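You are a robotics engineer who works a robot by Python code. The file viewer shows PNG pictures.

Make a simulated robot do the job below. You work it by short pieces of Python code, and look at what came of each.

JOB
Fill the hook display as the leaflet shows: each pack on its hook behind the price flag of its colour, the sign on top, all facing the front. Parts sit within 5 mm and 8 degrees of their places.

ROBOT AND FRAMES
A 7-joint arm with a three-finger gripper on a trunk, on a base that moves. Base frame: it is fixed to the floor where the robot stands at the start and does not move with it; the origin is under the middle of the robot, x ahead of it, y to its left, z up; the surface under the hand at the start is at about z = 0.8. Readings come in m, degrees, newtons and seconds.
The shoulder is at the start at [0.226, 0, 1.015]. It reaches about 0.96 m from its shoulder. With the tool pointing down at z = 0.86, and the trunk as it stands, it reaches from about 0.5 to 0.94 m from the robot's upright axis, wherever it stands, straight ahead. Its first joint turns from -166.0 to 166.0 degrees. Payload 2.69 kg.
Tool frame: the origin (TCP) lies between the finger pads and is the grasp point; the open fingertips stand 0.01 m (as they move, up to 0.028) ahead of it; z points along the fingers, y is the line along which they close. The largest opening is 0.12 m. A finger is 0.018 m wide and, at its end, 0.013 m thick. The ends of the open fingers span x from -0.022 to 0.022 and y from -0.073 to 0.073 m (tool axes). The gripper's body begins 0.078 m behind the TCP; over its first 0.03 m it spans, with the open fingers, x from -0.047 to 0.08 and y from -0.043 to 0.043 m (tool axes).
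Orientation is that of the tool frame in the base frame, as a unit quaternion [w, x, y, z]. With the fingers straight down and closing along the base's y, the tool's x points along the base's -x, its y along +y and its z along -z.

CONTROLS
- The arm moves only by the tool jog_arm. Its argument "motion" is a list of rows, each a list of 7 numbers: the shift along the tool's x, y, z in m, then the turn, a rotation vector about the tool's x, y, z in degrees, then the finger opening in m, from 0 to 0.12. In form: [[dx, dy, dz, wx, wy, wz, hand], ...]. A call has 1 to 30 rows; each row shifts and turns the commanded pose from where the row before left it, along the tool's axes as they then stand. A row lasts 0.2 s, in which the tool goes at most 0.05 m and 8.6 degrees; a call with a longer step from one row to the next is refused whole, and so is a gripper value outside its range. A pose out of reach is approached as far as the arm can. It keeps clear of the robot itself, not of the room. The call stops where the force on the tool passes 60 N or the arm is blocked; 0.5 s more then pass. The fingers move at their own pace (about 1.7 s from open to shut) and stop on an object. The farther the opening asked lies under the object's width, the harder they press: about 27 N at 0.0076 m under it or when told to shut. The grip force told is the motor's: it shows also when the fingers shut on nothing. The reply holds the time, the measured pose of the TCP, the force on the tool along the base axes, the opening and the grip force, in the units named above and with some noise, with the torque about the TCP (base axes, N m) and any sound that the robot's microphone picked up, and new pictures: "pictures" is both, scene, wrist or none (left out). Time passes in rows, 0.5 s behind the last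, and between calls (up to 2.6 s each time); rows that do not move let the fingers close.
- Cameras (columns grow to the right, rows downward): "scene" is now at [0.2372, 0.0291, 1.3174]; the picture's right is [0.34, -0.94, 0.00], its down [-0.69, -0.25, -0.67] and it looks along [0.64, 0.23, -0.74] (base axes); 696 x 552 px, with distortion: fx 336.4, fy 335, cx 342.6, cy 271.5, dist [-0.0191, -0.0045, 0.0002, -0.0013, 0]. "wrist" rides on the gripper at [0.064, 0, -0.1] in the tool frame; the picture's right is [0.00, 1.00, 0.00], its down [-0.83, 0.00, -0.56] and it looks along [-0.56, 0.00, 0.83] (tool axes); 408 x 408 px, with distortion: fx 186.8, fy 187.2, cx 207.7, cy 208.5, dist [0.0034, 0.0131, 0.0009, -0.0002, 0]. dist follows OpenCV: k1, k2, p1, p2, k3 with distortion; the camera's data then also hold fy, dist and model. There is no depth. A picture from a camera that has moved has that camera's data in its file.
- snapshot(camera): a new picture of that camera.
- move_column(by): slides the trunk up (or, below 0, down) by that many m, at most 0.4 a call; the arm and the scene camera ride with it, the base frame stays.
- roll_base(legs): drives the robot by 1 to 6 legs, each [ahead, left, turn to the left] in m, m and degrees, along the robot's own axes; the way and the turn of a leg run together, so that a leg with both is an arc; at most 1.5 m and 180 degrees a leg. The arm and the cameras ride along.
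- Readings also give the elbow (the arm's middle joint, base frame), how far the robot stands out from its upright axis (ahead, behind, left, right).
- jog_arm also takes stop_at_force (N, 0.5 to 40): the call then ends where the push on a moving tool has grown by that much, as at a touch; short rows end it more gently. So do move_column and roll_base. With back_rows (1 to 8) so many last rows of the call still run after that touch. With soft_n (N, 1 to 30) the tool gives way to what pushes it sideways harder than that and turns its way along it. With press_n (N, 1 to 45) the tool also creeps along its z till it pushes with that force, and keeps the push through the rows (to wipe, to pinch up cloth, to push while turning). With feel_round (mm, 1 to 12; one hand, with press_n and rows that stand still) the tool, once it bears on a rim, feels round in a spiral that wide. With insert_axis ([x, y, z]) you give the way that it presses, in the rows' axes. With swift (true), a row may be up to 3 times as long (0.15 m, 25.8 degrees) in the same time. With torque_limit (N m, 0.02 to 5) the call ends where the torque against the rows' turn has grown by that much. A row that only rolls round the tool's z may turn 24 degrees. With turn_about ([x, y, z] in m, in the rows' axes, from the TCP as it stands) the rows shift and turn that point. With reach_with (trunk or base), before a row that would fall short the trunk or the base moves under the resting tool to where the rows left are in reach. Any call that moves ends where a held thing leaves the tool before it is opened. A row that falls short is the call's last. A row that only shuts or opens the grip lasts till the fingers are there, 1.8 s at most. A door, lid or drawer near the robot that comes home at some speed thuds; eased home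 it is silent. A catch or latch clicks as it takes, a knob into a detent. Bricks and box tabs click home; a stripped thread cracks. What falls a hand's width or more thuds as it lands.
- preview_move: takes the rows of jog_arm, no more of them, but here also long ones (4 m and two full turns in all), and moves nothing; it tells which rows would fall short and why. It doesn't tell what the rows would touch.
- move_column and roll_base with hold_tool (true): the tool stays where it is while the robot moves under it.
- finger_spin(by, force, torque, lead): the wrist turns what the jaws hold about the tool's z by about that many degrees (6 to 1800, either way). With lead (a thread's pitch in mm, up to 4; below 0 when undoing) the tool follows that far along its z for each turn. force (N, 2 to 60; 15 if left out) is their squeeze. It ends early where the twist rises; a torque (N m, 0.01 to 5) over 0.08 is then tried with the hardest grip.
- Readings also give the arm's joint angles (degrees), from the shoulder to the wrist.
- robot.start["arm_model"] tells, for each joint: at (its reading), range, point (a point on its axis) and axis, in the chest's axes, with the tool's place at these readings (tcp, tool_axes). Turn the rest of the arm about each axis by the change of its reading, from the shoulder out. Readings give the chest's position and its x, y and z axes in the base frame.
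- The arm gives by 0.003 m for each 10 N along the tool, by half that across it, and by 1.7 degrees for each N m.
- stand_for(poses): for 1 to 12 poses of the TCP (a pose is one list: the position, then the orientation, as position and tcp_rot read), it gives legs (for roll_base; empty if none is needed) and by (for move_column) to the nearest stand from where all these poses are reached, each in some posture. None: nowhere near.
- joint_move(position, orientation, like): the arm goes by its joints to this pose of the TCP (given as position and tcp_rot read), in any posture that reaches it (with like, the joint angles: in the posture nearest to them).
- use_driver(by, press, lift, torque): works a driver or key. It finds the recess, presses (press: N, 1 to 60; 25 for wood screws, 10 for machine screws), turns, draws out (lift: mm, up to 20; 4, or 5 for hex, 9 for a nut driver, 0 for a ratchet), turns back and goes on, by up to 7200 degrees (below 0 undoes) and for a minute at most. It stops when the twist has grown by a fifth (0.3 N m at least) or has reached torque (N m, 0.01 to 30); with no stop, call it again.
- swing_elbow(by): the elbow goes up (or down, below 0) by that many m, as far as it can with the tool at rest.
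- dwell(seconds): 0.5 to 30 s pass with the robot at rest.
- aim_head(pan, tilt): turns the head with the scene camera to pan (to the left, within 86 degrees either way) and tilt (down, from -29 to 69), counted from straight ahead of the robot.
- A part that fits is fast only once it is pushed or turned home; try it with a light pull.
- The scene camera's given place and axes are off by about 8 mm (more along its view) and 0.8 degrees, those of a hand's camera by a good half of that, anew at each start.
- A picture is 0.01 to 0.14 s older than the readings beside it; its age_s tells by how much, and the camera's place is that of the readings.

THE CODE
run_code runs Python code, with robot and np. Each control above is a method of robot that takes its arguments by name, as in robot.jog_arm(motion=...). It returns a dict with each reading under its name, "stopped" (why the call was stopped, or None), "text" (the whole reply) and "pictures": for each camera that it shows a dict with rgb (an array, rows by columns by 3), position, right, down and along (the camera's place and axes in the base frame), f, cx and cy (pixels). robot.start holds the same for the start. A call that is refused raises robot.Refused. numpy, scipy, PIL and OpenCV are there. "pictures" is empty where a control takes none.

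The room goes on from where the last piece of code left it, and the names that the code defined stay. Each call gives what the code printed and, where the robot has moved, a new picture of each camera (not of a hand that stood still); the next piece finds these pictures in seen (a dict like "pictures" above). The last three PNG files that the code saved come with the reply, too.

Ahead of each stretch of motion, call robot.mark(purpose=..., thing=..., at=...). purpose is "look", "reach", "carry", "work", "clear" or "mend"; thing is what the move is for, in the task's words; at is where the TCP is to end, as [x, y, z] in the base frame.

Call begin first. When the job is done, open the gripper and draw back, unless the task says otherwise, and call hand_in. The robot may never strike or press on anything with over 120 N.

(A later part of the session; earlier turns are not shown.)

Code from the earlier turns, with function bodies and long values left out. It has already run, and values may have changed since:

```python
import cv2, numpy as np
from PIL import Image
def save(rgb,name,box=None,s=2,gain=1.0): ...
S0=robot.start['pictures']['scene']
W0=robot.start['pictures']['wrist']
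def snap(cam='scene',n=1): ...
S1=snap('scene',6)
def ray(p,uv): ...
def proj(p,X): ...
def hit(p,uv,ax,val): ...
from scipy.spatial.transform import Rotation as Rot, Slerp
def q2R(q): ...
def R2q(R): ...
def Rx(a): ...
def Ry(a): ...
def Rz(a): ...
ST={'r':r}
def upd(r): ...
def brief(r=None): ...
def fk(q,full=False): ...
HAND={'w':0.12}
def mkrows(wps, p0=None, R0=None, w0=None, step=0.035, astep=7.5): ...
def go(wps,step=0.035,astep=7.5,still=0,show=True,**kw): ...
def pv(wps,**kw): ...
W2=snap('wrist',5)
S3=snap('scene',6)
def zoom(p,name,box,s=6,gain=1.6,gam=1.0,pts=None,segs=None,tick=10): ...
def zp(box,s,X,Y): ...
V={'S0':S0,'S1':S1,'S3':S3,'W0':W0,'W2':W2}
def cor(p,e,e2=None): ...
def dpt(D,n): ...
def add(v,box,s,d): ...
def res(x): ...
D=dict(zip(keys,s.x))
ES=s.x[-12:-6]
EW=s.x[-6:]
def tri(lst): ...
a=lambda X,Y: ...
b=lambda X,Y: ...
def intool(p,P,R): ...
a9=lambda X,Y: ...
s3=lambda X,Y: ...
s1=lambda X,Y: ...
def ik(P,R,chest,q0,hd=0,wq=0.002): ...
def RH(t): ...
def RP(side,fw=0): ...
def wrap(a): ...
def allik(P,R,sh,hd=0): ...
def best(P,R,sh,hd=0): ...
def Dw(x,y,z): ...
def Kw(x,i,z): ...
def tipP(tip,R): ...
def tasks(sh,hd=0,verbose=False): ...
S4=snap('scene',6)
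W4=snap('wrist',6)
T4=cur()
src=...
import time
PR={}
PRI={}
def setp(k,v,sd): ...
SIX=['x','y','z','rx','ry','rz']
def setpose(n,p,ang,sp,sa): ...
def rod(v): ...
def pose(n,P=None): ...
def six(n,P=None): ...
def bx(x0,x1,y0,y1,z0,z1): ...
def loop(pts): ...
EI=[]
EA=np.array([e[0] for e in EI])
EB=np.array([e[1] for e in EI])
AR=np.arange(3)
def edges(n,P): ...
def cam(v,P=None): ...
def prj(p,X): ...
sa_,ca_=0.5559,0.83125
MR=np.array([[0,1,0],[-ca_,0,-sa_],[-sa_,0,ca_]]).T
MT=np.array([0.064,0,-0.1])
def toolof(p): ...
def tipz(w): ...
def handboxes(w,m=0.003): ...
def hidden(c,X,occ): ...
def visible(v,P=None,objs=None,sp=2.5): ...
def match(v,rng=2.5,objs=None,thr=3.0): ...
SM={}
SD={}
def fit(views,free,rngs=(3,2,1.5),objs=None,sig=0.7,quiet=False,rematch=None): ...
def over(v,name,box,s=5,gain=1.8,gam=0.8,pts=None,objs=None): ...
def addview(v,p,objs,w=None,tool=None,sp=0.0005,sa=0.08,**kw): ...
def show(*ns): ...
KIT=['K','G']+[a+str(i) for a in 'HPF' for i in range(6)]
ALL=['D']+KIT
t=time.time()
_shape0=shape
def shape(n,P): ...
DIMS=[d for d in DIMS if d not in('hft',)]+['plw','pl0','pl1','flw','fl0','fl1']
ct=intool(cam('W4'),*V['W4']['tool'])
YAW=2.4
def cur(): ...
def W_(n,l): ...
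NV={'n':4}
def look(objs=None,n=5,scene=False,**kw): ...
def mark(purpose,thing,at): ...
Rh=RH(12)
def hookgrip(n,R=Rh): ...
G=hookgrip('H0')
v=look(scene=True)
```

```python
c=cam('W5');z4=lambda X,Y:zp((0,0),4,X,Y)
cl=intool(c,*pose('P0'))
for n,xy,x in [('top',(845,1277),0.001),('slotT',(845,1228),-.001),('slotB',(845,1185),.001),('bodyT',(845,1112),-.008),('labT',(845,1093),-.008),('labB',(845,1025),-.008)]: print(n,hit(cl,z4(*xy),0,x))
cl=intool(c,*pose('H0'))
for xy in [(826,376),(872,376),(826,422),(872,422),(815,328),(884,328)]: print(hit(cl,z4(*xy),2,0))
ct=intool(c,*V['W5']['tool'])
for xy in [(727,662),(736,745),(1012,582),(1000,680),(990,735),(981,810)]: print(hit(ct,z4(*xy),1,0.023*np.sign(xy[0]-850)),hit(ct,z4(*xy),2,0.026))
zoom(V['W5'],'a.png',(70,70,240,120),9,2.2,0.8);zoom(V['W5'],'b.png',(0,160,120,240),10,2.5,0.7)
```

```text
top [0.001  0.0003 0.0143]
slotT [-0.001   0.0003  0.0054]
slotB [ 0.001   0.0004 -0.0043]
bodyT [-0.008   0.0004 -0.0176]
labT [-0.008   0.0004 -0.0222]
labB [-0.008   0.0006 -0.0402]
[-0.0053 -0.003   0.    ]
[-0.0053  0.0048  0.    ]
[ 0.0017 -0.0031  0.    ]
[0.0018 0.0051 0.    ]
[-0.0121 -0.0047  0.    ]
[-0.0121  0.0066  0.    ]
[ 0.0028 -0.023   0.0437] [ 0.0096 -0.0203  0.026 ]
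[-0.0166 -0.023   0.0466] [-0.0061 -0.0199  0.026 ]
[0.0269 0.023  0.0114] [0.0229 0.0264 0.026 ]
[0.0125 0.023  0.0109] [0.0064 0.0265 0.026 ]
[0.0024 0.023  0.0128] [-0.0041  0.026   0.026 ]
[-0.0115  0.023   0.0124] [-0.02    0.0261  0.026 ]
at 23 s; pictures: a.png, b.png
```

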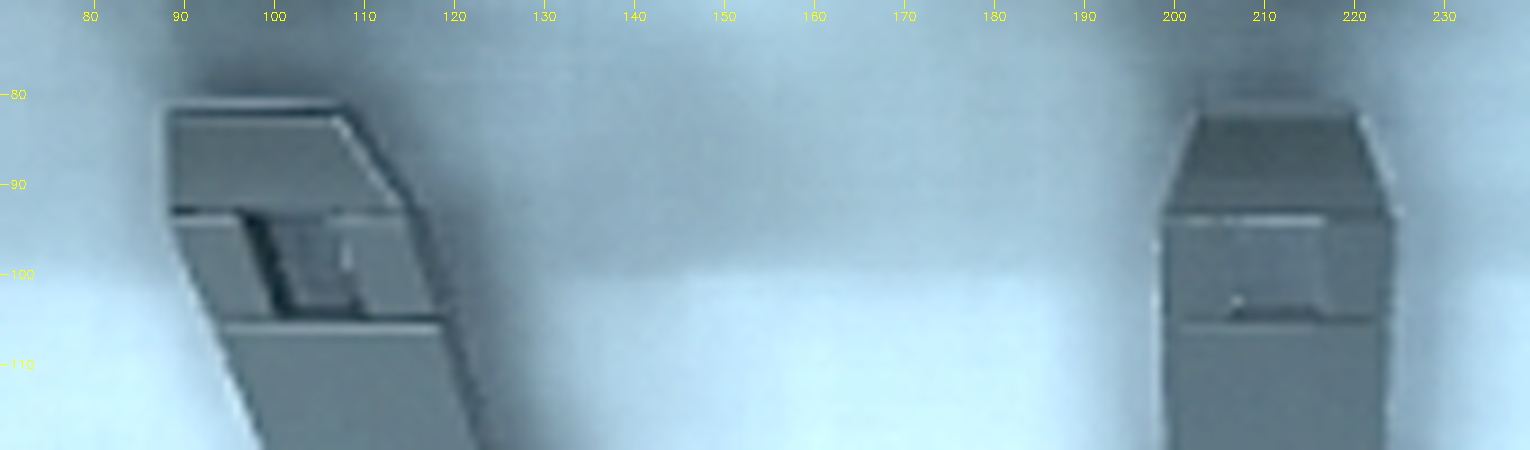

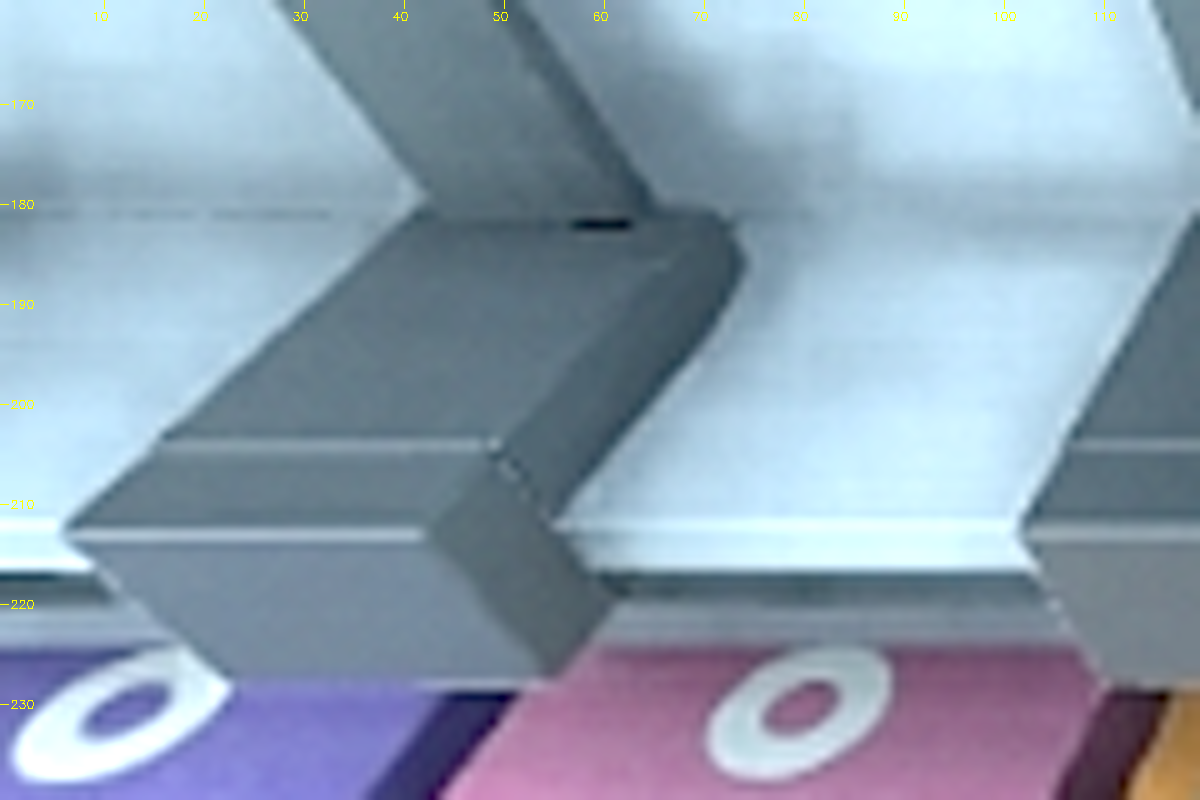

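```python
for k,v_,s in [('pbody',-.018,.002),('ptop',.014,.001),('psh',.0098,.001),('pl0',-.0405,.002),('pl1',-.0225,.002),('pt',.017,.002),('hL',.0708,.001),('htip',.0103,.001),('hole',.0075,.001),('hft',.006,.001),('fh',.021,.002)]: setp(k,v_,s)
for i in range(6): PR['H%d.x'%i]-=0.0018;PR['F%d.x'%i]-=0.001;PR['F%d.z'%i]-=0.002
PR['fl0']+=.002;PR['fl1']+=.002
_shape1=shape
def shape(n,P):
    if n[0]=='H':
        B,E,O=_shape1(n,P);sh=P['hsh'];B[2][0,2]=sh-0.008;B[1][1,2]=sh-0.008
        L=P['hL'];sw=P['hsw']/2
        O=[O[0],bx(L+.0005,L+P['hsd']+.0003,-sw-.0003,sw+.0003,sh-0.02,sh-.003),bx(L-.0003,L+.001,-sw+.0005,sw-.0005,sh-0.009,sh-.007)]
        return B,E,O
    return _shape1(n,P)
del V['S5']
DIMS+=['hft','pht']
fit(list(V),DIMS+['cS.','cW.']+[n+'.' for n in ALL]+['v'+v+'.' for v in V],rngs=(2,1.5,1.2,1.2))
show('cS','cW','vW5',*ALL,*DIMS)
over('W5','a.png',(0,0,408,340),4,1.6)
cl=intool(cam('W5'),*pose('H0'))
for xy in [(826,376),(872,376),(826,422),(872,422),(815,328),(884,328)]: print(hit(cl,z4(*xy),2,0))
```

```text
n 7143 median|r| 0.133
cS [ 0.001   0.0007 -0.003 ] [-0.66  0.2  -0.45] sd [0.78 0.73 0.74 0.06 0.06 0.05]
cW [-0.0022  0.0049  0.0092] [-0.12 -0.2  -0.04] sd [0.74 0.61 0.58 0.08 0.07 0.06]
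vW5 [-0.0001 -0.0002  0.0008] [ 0.   -0.   -0.05] sd [0.32 0.31 0.31 0.05 0.05 0.05]
D [0.7169 0.5164 0.8094] [0.   0.01 2.34] sd [0.65 0.7  0.44 0.02 0.02 0.06]
K [ 0.5547  0.2657 -0.    ] [0.   0.   2.39] sd [0.01 0.01 0.01 0.   0.   0.06]
G [0.7617 0.0879 0.9593] [0.04 0.47 2.37] sd [1.23 0.7  0.8  0.17 1.5  0.31]
H0 [0.5537 0.2648 0.8189] [-0.02 -1.35  2.23] sd [0.61 0.66 0.55 0.22 0.4  0.16]
H1 [0.5563 0.1908 0.8193] [ 0.06 -1.19  2.24] sd [0.64 0.66 0.51 0.28 0.46 0.23]
H2 [0.5592 0.117  0.8194] [ 0.02 -1.39  2.2 ] sd [0.64 0.68 0.49 0.25 0.31 0.25]
H3 [0.5616 0.0428 0.8198] [ 0.02 -0.8   2.44] sd [0.72 0.71 0.7  0.28 0.64 0.3 ]
H4 [ 0.5651 -0.0309  0.8198] [-0.04 -0.82  2.25] sd [0.84 0.72 0.65 0.28 0.69 0.3 ]
H5 [ 0.5676 -0.1048  0.8199] [-0.06 -1.02  2.38] sd [0.7  0.73 0.68 0.28 0.59 0.26]
P0 [0.6926 0.2704 0.9054] [-0.06 -0.07  2.13] sd [0.63 0.66 0.42 0.13 0.28 0.23]
P1 [0.6955 0.1964 0.9053] [0.01 0.11 2.38] sd [0.73 0.66 0.54 0.17 0.46 0.49]
P2 [0.6985 0.1224 0.9054] [0.01 0.36 2.34] sd [0.83 0.66 0.63 0.16 0.53 0.46]
P3 [0.7008 0.0486 0.9059] [-0.02  0.07  2.19] sd [0.8  0.67 0.59 0.17 0.51 0.49]
P4 [ 0.7046 -0.0253  0.9051] [0.01 0.34 2.  ] sd [1.02 0.71 0.83 0.18 0.64 0.6 ]
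P5 [ 0.7072 -0.0992  0.9053] [-0.03  0.18  2.26] sd [1.04 0.76 0.87 0.18 0.66 0.59]
F0 [0.5257 0.2638 0.823 ] [-0.03  0.15  2.36] sd [0.59 0.66 0.49 0.29 0.21 0.2 ]
F1 [0.5286 0.1897 0.8228] [-0.05  0.03  2.23] sd [0.59 0.67 0.48 0.27 0.22 0.19]
F2 [0.5315 0.1157 0.8234] [-0.01 -0.06  1.95] sd [0.65 0.72 0.69 0.3  0.29 0.71]
F3 [0.5344 0.0419 0.823 ] [ 0.   -0.06  2.34] sd [0.68 0.7  0.75 0.3  0.29 0.78]
F4 [ 0.5368 -0.0317  0.8237] [ 0.02 -0.05  2.51] sd [0.63 0.71 0.52 0.29 0.28 0.59]
F5 [ 0.5395 -0.1054  0.8237] [ 0.02 -0.    2.14] sd [0.65 0.73 0.54 0.29 0.28 0.56]
hw 0.1693; bd 0.1773; rx -0.0302; rw 0.1656; z1 0.1658; z2 0.3361; rh 0.0215; zt 0.3746; ch 0.0121; rt 0.0061; bt 0.0205; hbw 0.0177; hbt 0.0034; htip 0.0089; hsw 0.0277; hsh 0.0397; hsb -0.0036; hsd 0.0193; pw 0.066; pt 0.0171; psw 0.0237; psh 0.0079; pbody -0.0187; ptop 0.0132; ft 0.012; fw 0.0396; fh 0.0192; gw 0.1996; k0 -0.047; k2 -0.4139; k3 0.0419; kz 0.806; plw 0.0556; pl0 -0.0415; pl1 -0.0237; flw 0.0322; fl0 0.0002; fl1 0.0164; hft 0.0066; pht 0.0027; [-0.0029 -0.0036  0.    ]
[-0.0029  0.0042  0.    ]
[ 0.0041 -0.0036  0.    ]
[0.0041 0.0044 0.    ]
[-0.0097 -0.0053  0.    ]
[-0.0097  0.0059  0.    ]
at 23 s; pictures: a.png
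```

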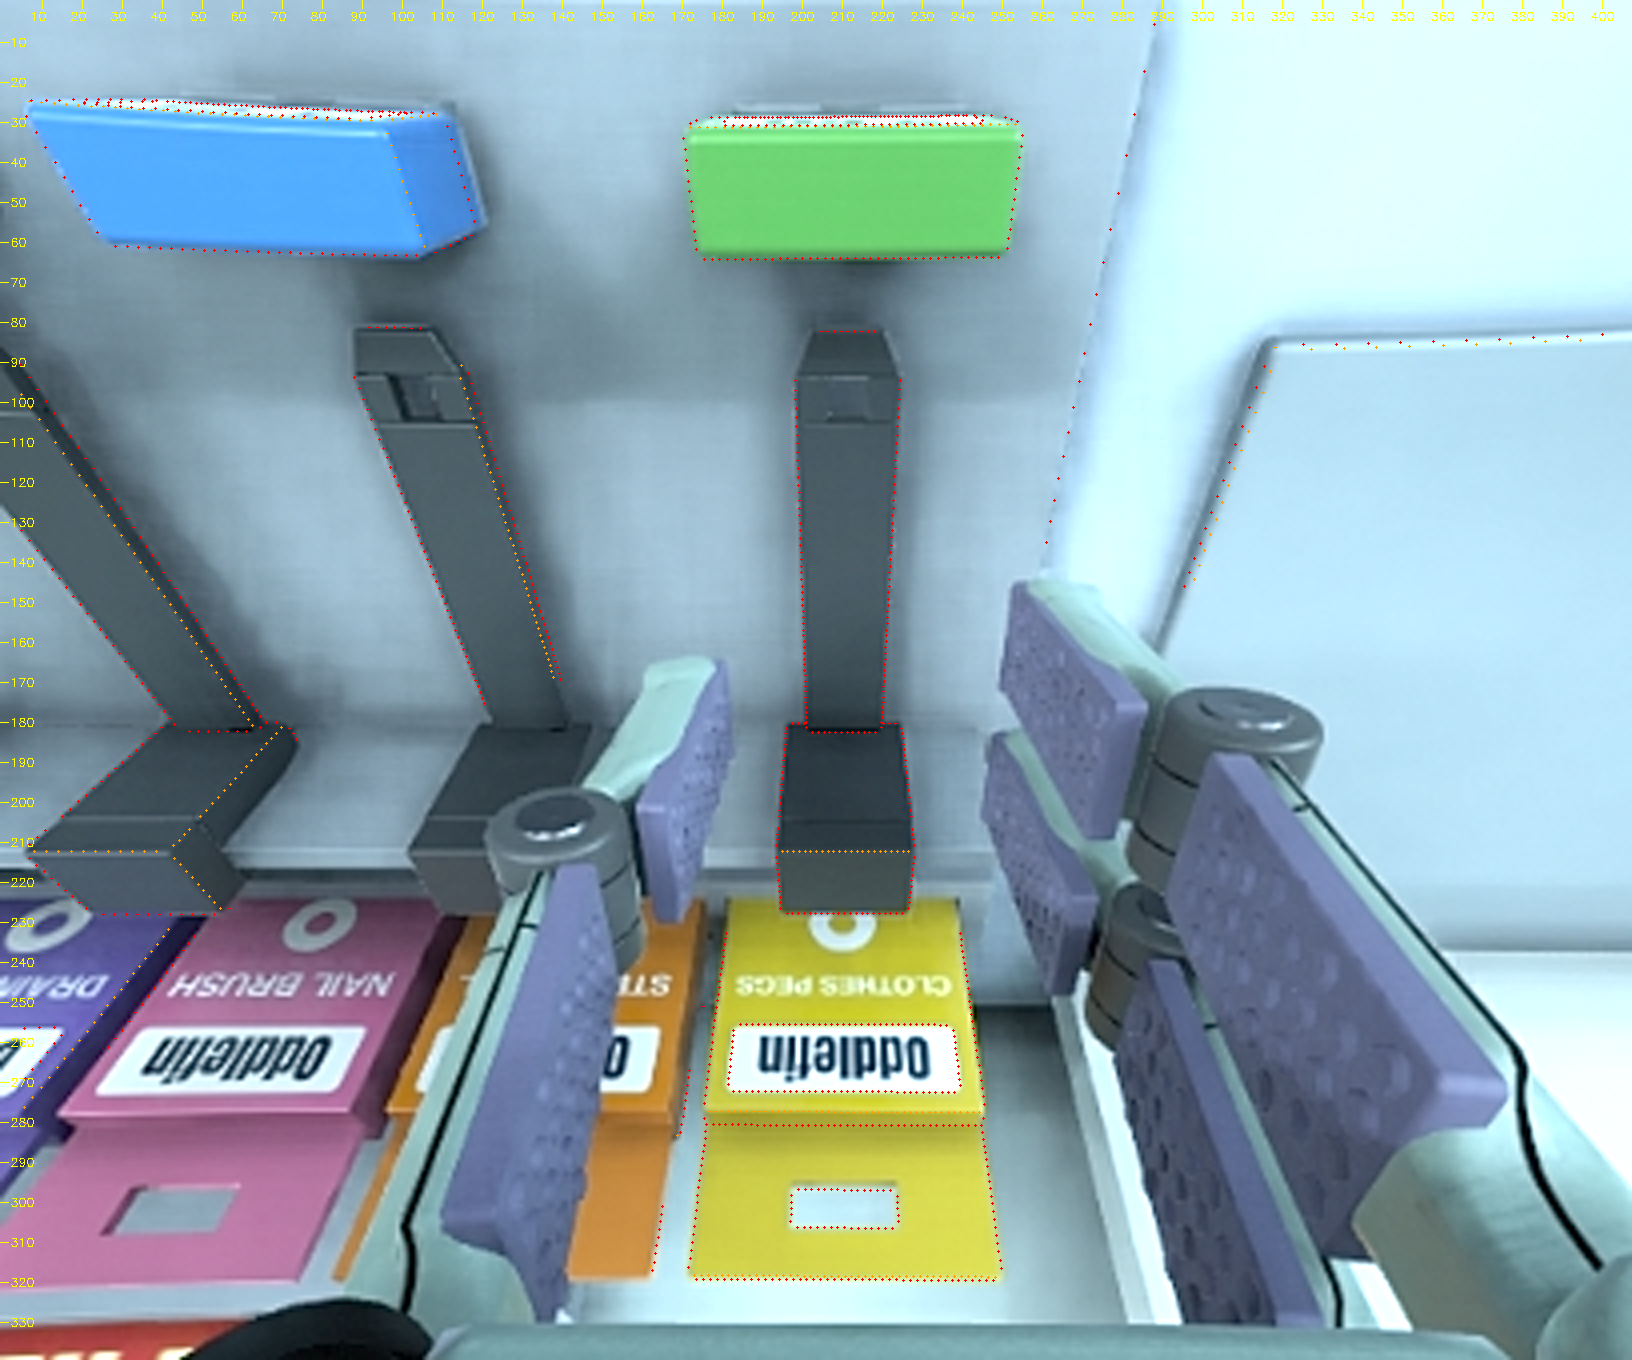

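```python
MID=0.003
def hookgrip(n,R=Rh):
    tip=W_(n,[0.040,0,0]);tip[2]=0.8120
    return tip-0.027*R[:,2]-MID*R[:,1]
G=hookgrip('H0');mark('reach','hook',G)
go([(G+[0,0,0.012],Rh,0.034)],show=False)
go([(G,Rh,0.034)],step=0.005,stop_at_force=5)
print(cur()[0],G)
if not ST['r']['stopped']:
    def grip(w,n=1,show=True):
        r=upd(robot.jog_arm(motion=[[0,0,0,0,0,0,w]]*n));HAND['w']=w
        if show: brief()
        return r
    grip(0.008,2)
    v=look();over(v,'a.png',(100,20,330,300),5,1.6)
```

```text
{'stopped': None, 't': 24.6, 'position': [0.5889, 0.2616, 0.8401], 'tcp_rot': [0.106, -0.021, 0.994, 0.004], 'wrist_force': [0.1, 0.2, 0.6], 'moment': [0.02, 0.0, 0.01], 'gripper_width': 0.0336, 'finger_force': 0.1, 'joint angles': [45.6, 103.9, -89.3, 119.8, -89.3, 80.0, -106.7], 'elbow': [0.4056, -0.0762, 1.1019], 'robot x, y, heading': [-0.0903, 0.1461, 0.4], 'chest position': [0.0368, 0.1476, 1.0141]}
["joints allow a turn about the tool's z of: [280.0, -60.0]"]
[0.5893 0.2618 0.8385] [0.5881 0.2631 0.8384]
{'stopped': None, 't': 26.0, 'position': [0.589, 0.2617, 0.8402], 'tcp_rot': [0.103, -0.021, 0.994, 0.001], 'wrist_force': [0.3, -0.2, -0.7], 'moment': [-0.03, 0.0, 0.02], 'gripper_width': 0.018, 'finger_force': 26.2, 'joint angles': [45.3, 103.9, -89.3, 119.4, -88.8, 80.3, -107.1], 'elbow': [0.4086, -0.0744, 1.1032], 'robot x, y, heading': [-0.0903, 0.1461, 0.4], 'chest position': [0.0368, 0.1476, 1.0141]}
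['mean force: [-0.07, -0.01, -0.06]', "joints allow a turn about the tool's z of: [280.0, -60.0]"]
view 6 tool [0.5889 0.2623 0.8384]
at 26 s; pictures: scene, wrist, a.png
```

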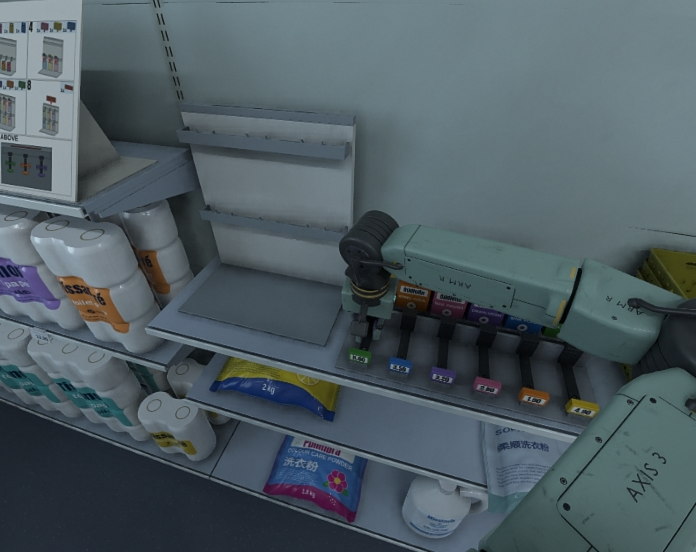

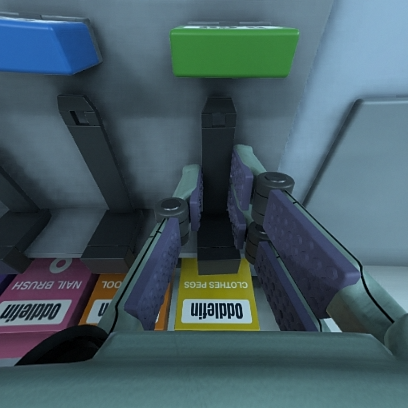

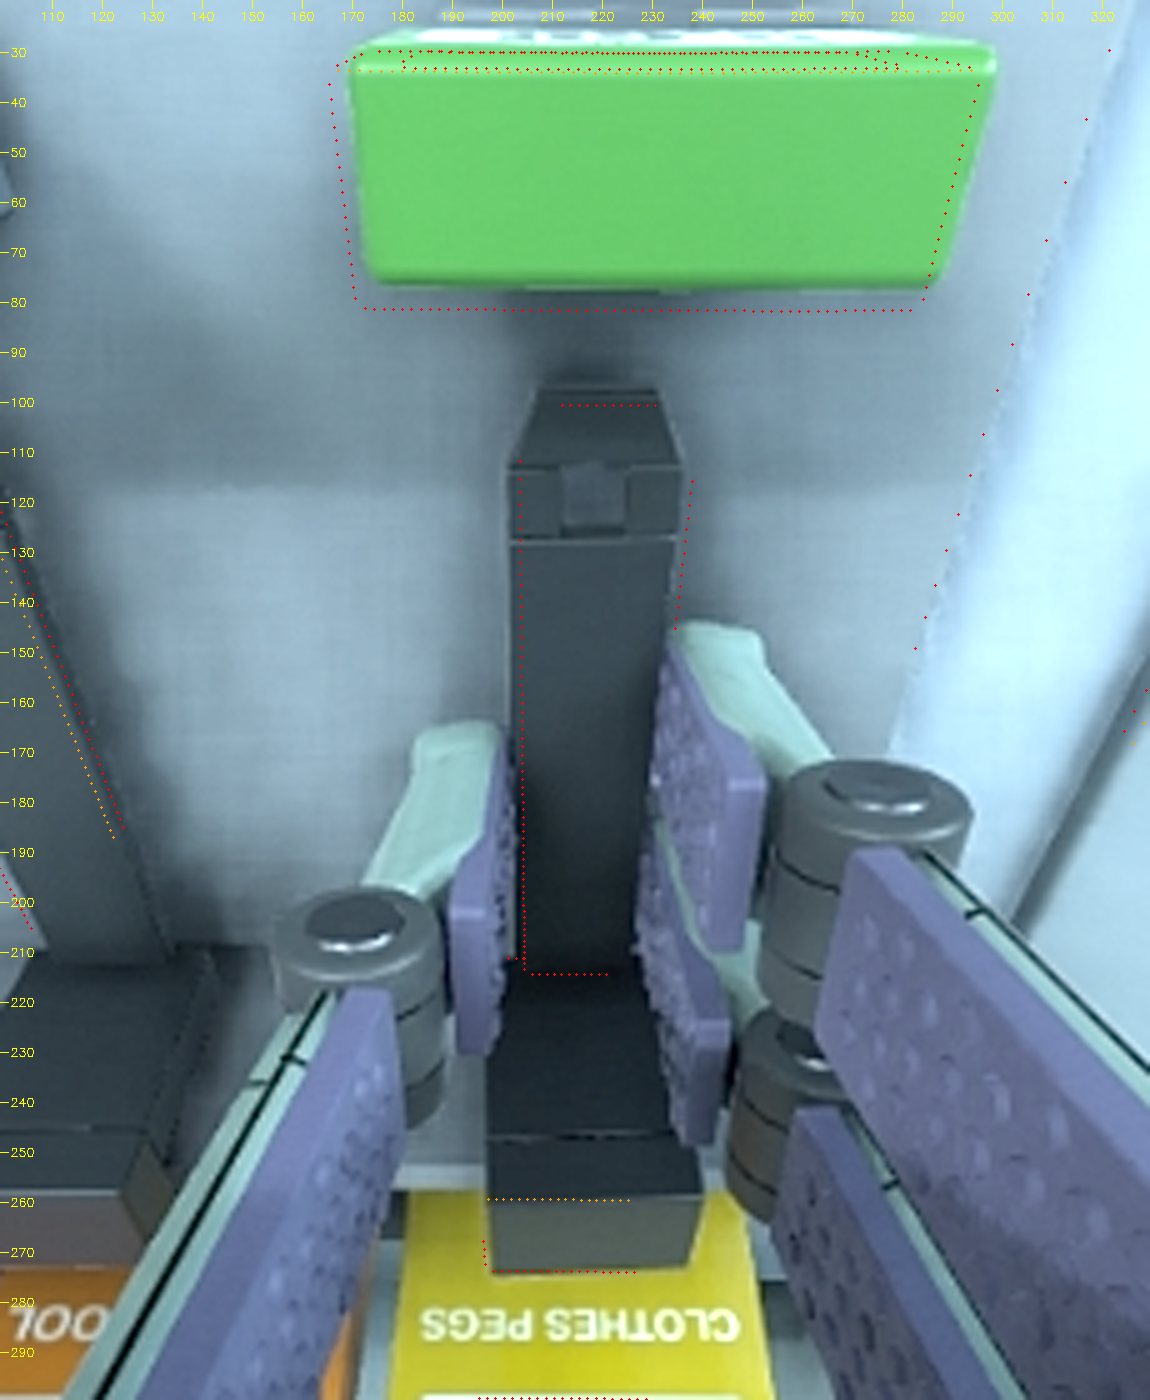

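```python
_shape2=shape
def shape(n,P):
    if n[0]=='K':
        B,E,O=_shape2(n,P);return B+[bx(P['kr0'],P['kr1'],-0.402,0.032,0.806,P['kr2'])],E,O[1:]
    return _shape2(n,P)
cl=intool(cam('W5'),*pose('K'));c2=intool(cam('W2'),*pose('K'))
for z in(0.850,0.852,0.854): print(hit(cl,(80,212.3),2,z),hit(cl,(80,216.5),2,z),hit(c2,zp((0,30),4,160,135),2,z),hit(c2,zp((0,30),4,163,155),2,z))
setp('kr0',0.076,.002);setp('kr1',0.082,.002);setp('kr2',0.852,.002)
def clone(a,b,sp=0.003,sa=2): setpose(b,six(a)[:3],six(a)[3:],sp,sa)
clone('H0','Ha');V['W6']['objs']=[o if o!='H0' else 'Ha' for o in ALL];V['W6']['hm']=0.001
for v in V:
    if v[0]=='W':
        for k in SIX: PRI['v'+v+'.'+k]=(0,0.001 if len(k)==1 else 0.15)
_hb=handboxes
def handboxes(w,m=0.003): return [b+np.array([0,MID,0]) for b in _hb(w,m)]
fit(['W6'],['vW6.','Ha.'],rngs=(5,4,3,2))
DIMS+=['kr0','kr1','kr2']
fit(list(V),DIMS+['cS.','cW.','Ha.']+[n+'.' for n in ALL]+['v'+v+'.' for v in V],rngs=(2,1.5,1.2,1.2))
show('cS','cW',*['v'+v for v in V if v[0]=='W'],'D','H0','Ha','H1','F0',*DIMS)
over('W6','a.png',(0,0,408,340),4,1.6)
```

```text
[ 0.0796 -0.1161  0.85  ] [ 0.0851 -0.1188  0.85  ] [0.079  0.0361 0.85  ] [0.0846 0.0323 0.85  ]
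[ 0.0774 -0.1141  0.852 ] [ 0.0829 -0.1168  0.852 ] [0.0783 0.0377 0.852 ] [0.0838 0.0339 0.852 ]
[ 0.0753 -0.1121  0.854 ] [ 0.0806 -0.1147  0.854 ] [0.0775 0.0393 0.854 ] [0.083  0.0355 0.854 ]
n 507 median|r| 0.21
n 7813 median|r| 0.132
cS [ 0.0015  0.0012 -0.0037] [-0.65  0.18 -0.47] sd [0.68 0.71 0.79 0.06 0.07 0.06]
cW [-0.0032  0.0048  0.0086] [-0.14 -0.15 -0.04] sd [0.64 0.7  0.68 0.1  0.09 0.08]
vW0 [-0.0003  0.0005 -0.0005] [ 0.07  0.04 -0.02] sd [0.7  0.74 0.66 0.12 0.11 0.1 ]
vW2 [-0.0001 -0.0003 -0.0013] [-0.   -0.05  0.03] sd [0.74 0.61 0.62 0.1  0.1  0.08]
vW4 [ 0.0008 -0.0001  0.0003] [-0.06  0.01  0.05] sd [0.65 0.68 0.58 0.11 0.09 0.08]
vW5 [ 0.0001 -0.0006  0.001 ] [-0.05 -0.02 -0.07] sd [0.53 0.54 0.5  0.1  0.09 0.08]
vW6 [-0.0008  0.0007  0.0009] [ 0.03 -0.01  0.01] sd [0.53 0.53 0.5  0.1  0.09 0.08]
D [0.716  0.5157 0.8097] [-0.    0.01  2.37] sd [0.63 0.53 0.42 0.02 0.02 0.07]
H0 [0.5531 0.2641 0.8191] [-0.02 -1.34  2.26] sd [0.55 0.41 0.53 0.22 0.4  0.16]
Ha [0.5528 0.2618 0.8199] [-2.69 -1.57  2.13] sd [0.6  0.42 0.75 0.66 0.52 0.25]
H1 [0.5558 0.1901 0.8193] [ 0.06 -1.18  2.23] sd [0.56 0.41 0.44 0.24 0.31 0.18]
F0 [0.5252 0.263  0.8229] [-0.06  0.28  2.32] sd [0.53 0.41 0.45 0.28 0.15 0.12]
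hw 0.1692; bd 0.1772; rx -0.0306; rw 0.1652; z1 0.166; z2 0.336; rh 0.0214; zt 0.3744; ch 0.0121; rt 0.006; bt 0.0205; hbw 0.0178; hbt 0.0033; htip 0.0088; hsw 0.0277; hsh 0.0396; hsb -0.0035; hsd 0.0193; pw 0.0659; pt 0.0173; psw 0.0237; psh 0.0078; pbody -0.0188; ptop 0.0131; ft 0.0118; fw 0.0395; fh 0.0194; gw 0.1996; k0 -0.0474; k2 -0.4146; k3 0.0411; kz 0.8062; plw 0.0556; pl0 -0.0415; pl1 -0.0237; flw 0.0322; fl0 0.0001; fl1 0.0164; hft 0.007; pht 0.0028; kr0 0.0764; kr1 0.0836; kr2 0.851;
at 26 s; pictures: a.png
```

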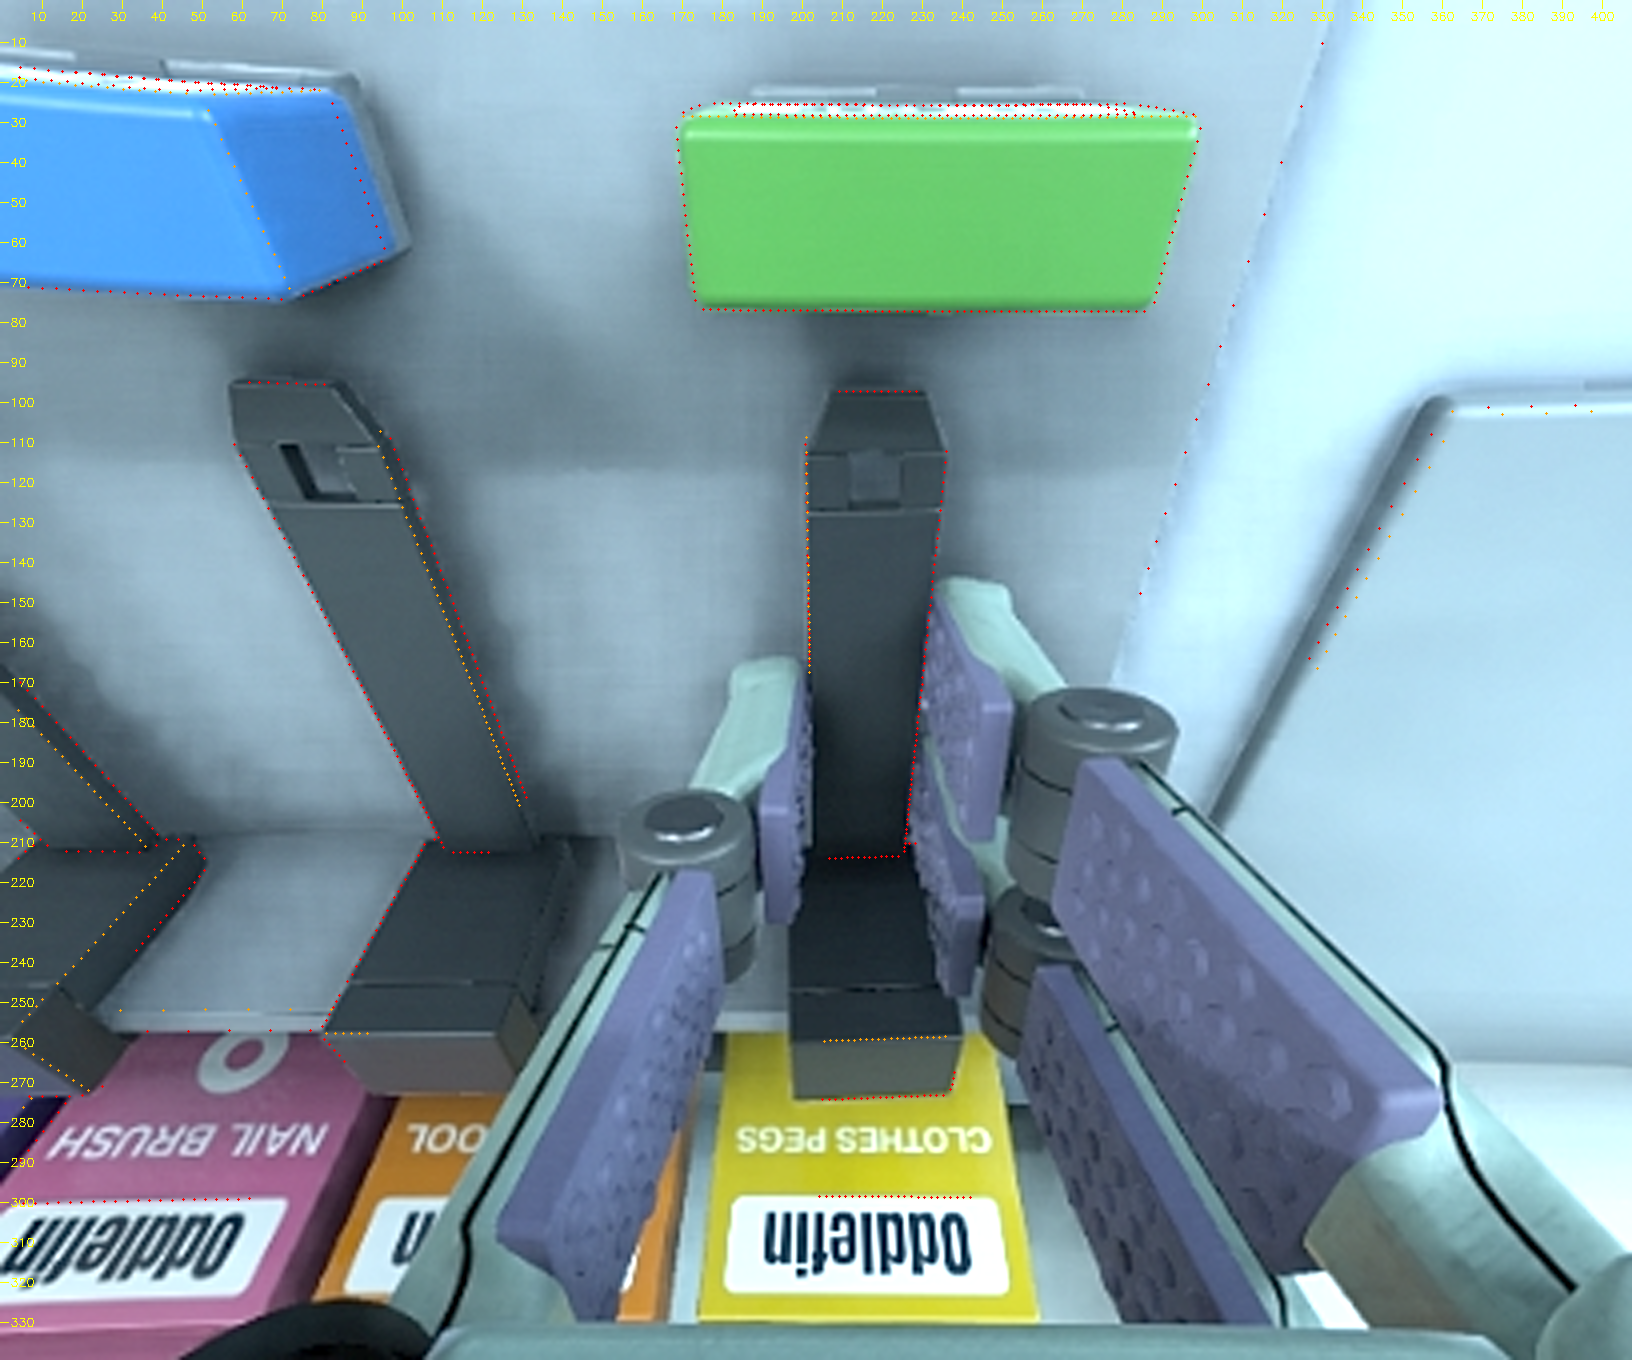

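```python
MID=0.001
def ttool(v):
    c=cam(v);e=six('cW');Rm=MR@rod(np.radians(e[3:]));tm=MT+MR@e[:3]
    U,_,Vt=np.linalg.svd(c['R']@Rm.T);R=U@Vt;return c['position']-R@tm,R
def inhand(v,n):
    p,R=ttool(v);t,Ro=pose(n);return R.T@(t-p),R.T@Ro
def toolfor(IH,t,Ro):
    R=Ro@IH[1].T;return np.array(t)-R@IH[0],R
def place(n,t,R,sp=0.002,sa=1): setpose(n,t,np.degrees(Rot.from_matrix(R).as_rotvec()),sp,sa)
IH=inhand('W6','Ha');print(IH)
def hookseat(row,y,dx=0,dz=0,pitch=0):
    Rd=pose('D')[1];R=Rd@Ry(pitch)
    top=W_('D',[PR['rx']+PR['rt']/2+dx,y,PR['z%d'%row]+dz])
    return top-R@np.array([0.0822,0,0.032]),R
p,R=cur();T=toolfor(IH,*hookseat(1,0.105,-0.008,0.027))
mark('carry','hook',toolfor(IH,*hookseat(1,0.105))[0])
wps=[(p+[0,0,0.04],R,None,0.014),(p+[-0.01,0.04,0.09],R,None),(T[0]+[-0.035,-0.05,0],T[1],None),(T[0],T[1],None,0.025)]
pv(wps);go(wps)
v=look(['D','Hb'],scene=True,hm=0.001)
p,R=ttool(v);place('Hb',p+R@IH[0],R@IH[1])
fit([v],['v'+v+'.','Hb.'],rngs=(4,3,2,1.5));show('v'+v,'Hb');print(inhand(v,'Hb')[0])
over(v,'a.png',(0,60,408,340),4,1.4);over('S'+v[1:],'b.png',(170,150,290,260),10)
```

```text
(array([0.0402, 0.002 , 0.0103]), array([[-0.984 , -0.0006, -0.1783],
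       [-0.009 ,  0.9989,  0.0467],
       [ 0.1781,  0.0476, -0.9829]]))
every row is in reach
{'stopped': None, 't': 29.7, 'position': [0.6354, 0.6161, 0.9935], 'tcp_rot': [0.092, -0.017, 0.995, 0.026], 'wrist_force': [0.0, 0.3, -1.1], 'moment': [0.01, 0.01, 0.02], 'gripper_width': 0.018, 'finger_force': 26.8, 'joint angles': [-17.0, 110.1, -89.8, 52.4, -82.8, 95.8, -111.9], 'elbow': [0.4493, 0.2825, 1.1362], 'robot x, y, heading': [-0.0903, 0.1461, 0.4], 'chest position': [0.0368, 0.1475, 1.0142]}
["joints allow a turn about the tool's z of: [290.0, -60.0]"]
view 7 tool [0.6347 0.6146 0.9923]
n 208 median|r| 0.127
vW7 [ 0.0006  0.0002 -0.0001] [-0.02  0.07  0.02] sd [0.26 0.2  0.31 0.05 0.05 0.05]
Hb [0.5966 0.6165 0.9753] [-0.21 -0.28  2.1 ] sd [0.31 0.24 0.64 0.36 0.47 0.2 ]
[0.0407 0.002  0.0101]
at 30 s; pictures: scene, wrist, a.png, b.png
```

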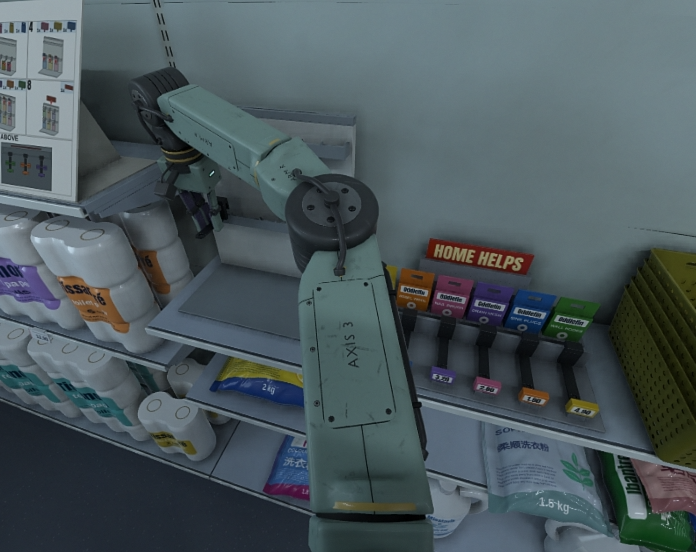

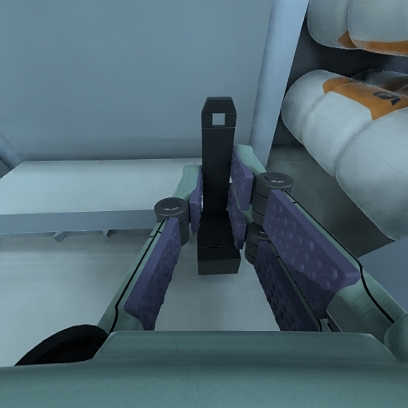

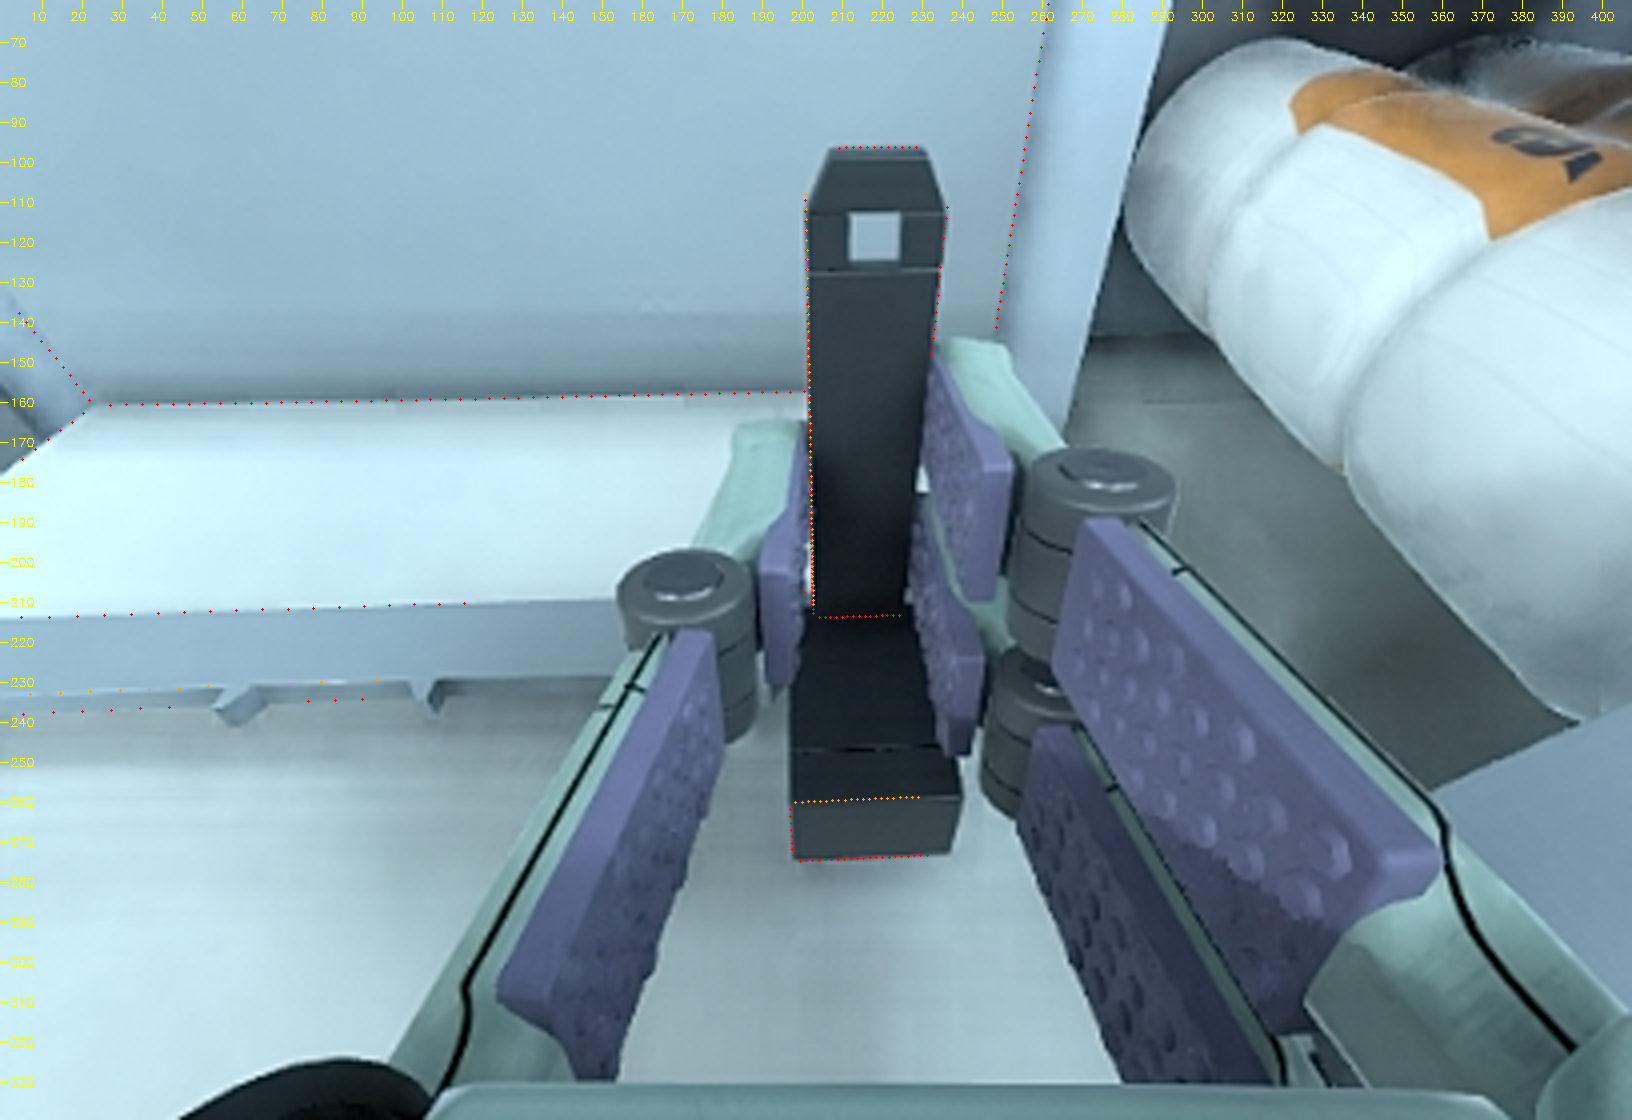

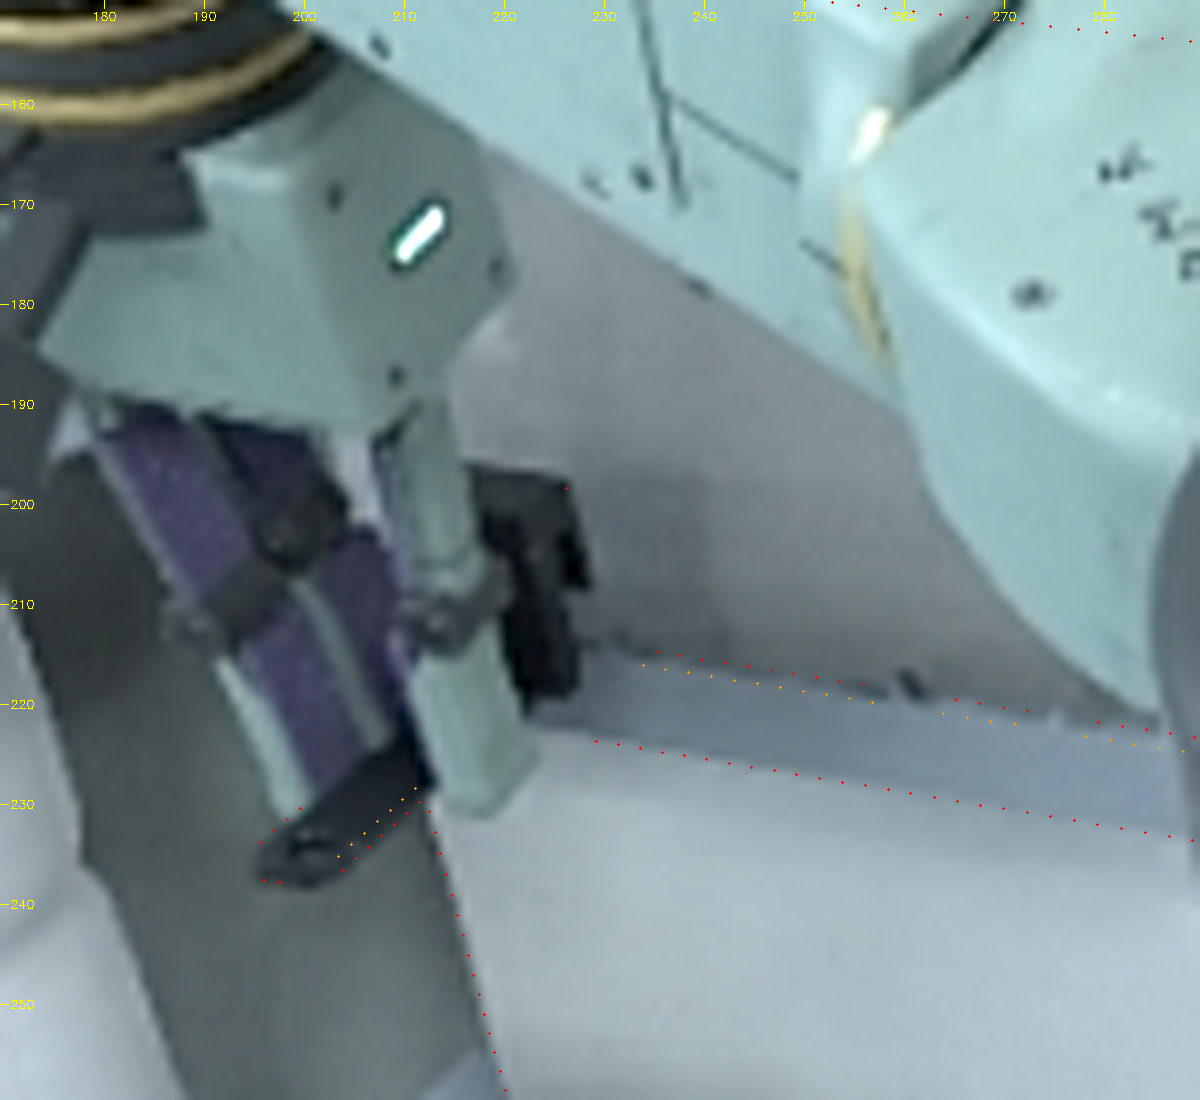

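```python
cl=intool(cam('W7'),*pose('D'))
for xy in [(258,684),(410,680)]: print(hit(cl,zp((0,60),4,*xy),0,PR['rx']))
cl=intool(cam('W2'),*pose('D'))
for xy in [(270,372),(375,371),(665,366),(772,362),(1068,359),(1175,357),(576,1112),(753,1112),(1215,1118),(1392,1122)]: print(hit(cl,zp((50,90),5,*xy),0,PR['rx']))
cl=intool(cam('W7'),*pose('Hb'))
for xy in [(848,212),(901,212),(850,269),(900,269)]: print(hit(cl,zp((0,60),4,*xy),2,0))
BEL={'p':None}
def raw(): return toolof(robot.snapshot(camera='wrist')['pictures']['wrist'])
def believe(v):
    BEL['p']=ttool(v);BEL['b']=BEL['p'][0]-V[v]['tool'][0]
def cur():
    if BEL['p'] is None:
        p,R=raw();BEL['p']=(p+BEL['b'],R)
    return BEL['p'][0].copy(),BEL['p'][1].copy()
def go(wps,step=0.035,astep=7.5,still=0,show=True,**kw):
    rows=mkrows(wps,step=step,astep=astep);R=cur()[1]
    for wp in wps: R=R if wp[1] is None else wp[1]
    rows+= [[0,0,0,0,0,0,rows[-1][6]]]*still
    for i in range(0,len(rows),30):
        r=upd(robot.jog_arm(motion=rows[i:i+30],**kw)); HAND['w']=rows[min(i+29,len(rows)-1)][6]
        if r['stopped']: break
    BEL['p']=(np.array(wps[-1][0],float),R)
    if r['stopped'] or np.linalg.norm(np.array(r['position'])-BEL['p'][0])>0.006: BEL['p']=None
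    if show or BEL['p'] is None: brief(r)
    return r
def brief(r=None):
    r=r or ST['r']
    print('stop:',r['stopped'],'| t',r['t'],'p',r['position'],'F',r['wrist_force'],'M',r['moment'],'w',r['gripper_width'],r['finger_force'],'q',r['joint angles'],'el',r['elbow'],'chest z',r['chest position'][2])
    ex=[l for l in r['text'].split('\n') if l.split(':')[0] not in ('t','position','tcp_rot','wrist_force','moment','gripper_width','finger_force','joint angles','elbow','robot x, y, heading','chest position','chest axes','head pan, tilt','stands out','trunk travel left (down, up)',"joints allow a turn about the tool's z of")]
    if ex: print(ex)
del V['S7']
believe('W7');IH=inhand('W7','Hb')
A=toolfor(IH,*hookseat(1,0.105,0,0.020));B=toolfor(IH,*hookseat(1,0.105,0,-0.001))
go([(*A,None,0.005),(*B,None,0.003)],stop_at_force=5,still=2)
print(B[0],raw()[0]+BEL['b'])
```

```text
[-0.0306 -0.0149  0.1659]
[-0.0306  0.0148  0.1663]
[-0.0306 -0.1165  0.1667]
[-0.0306 -0.0884  0.167 ]
[-0.0306 -0.0118  0.1672]
[-0.0306  0.0161  0.1665]
[-0.0306  0.0922  0.1674]
[-0.0306  0.1192  0.1675]
[-0.0306 -0.0132  0.3367]
[-0.0306  0.0162  0.3366]
[-0.0306  0.0912  0.3367]
[-0.0306  0.1188  0.3367]
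[-0.0021 -0.0036  0.    ]
[-0.002   0.0031  0.    ]
[ 0.0049 -0.0032  0.    ]
[0.005  0.0035 0.    ]
stop: stopped in row 5: the force on the tool changed by as much as was asked; the commanded pose now lies on the row's line, as far along as the tool got | t 31.2 p [0.6387, 0.6143, 0.978] F [-4.0, -0.4, 0.5] M [0.02, 0.02, -0.04] w 0.018 27.1 q [-16.3, 108.8, -89.9, 52.9, -82.8, 94.6, -112.5] el [0.4505, 0.2774, 1.1331] chest z 1.0142
["stopped in row 5: the force on the tool changed by as much as was asked; the commanded pose now lies on the row's line, as far along as the tool got"]
[0.6404 0.615  0.9597] [0.6397 0.6151 0.9781]
at 31 s; pictures: scene, wrist
```

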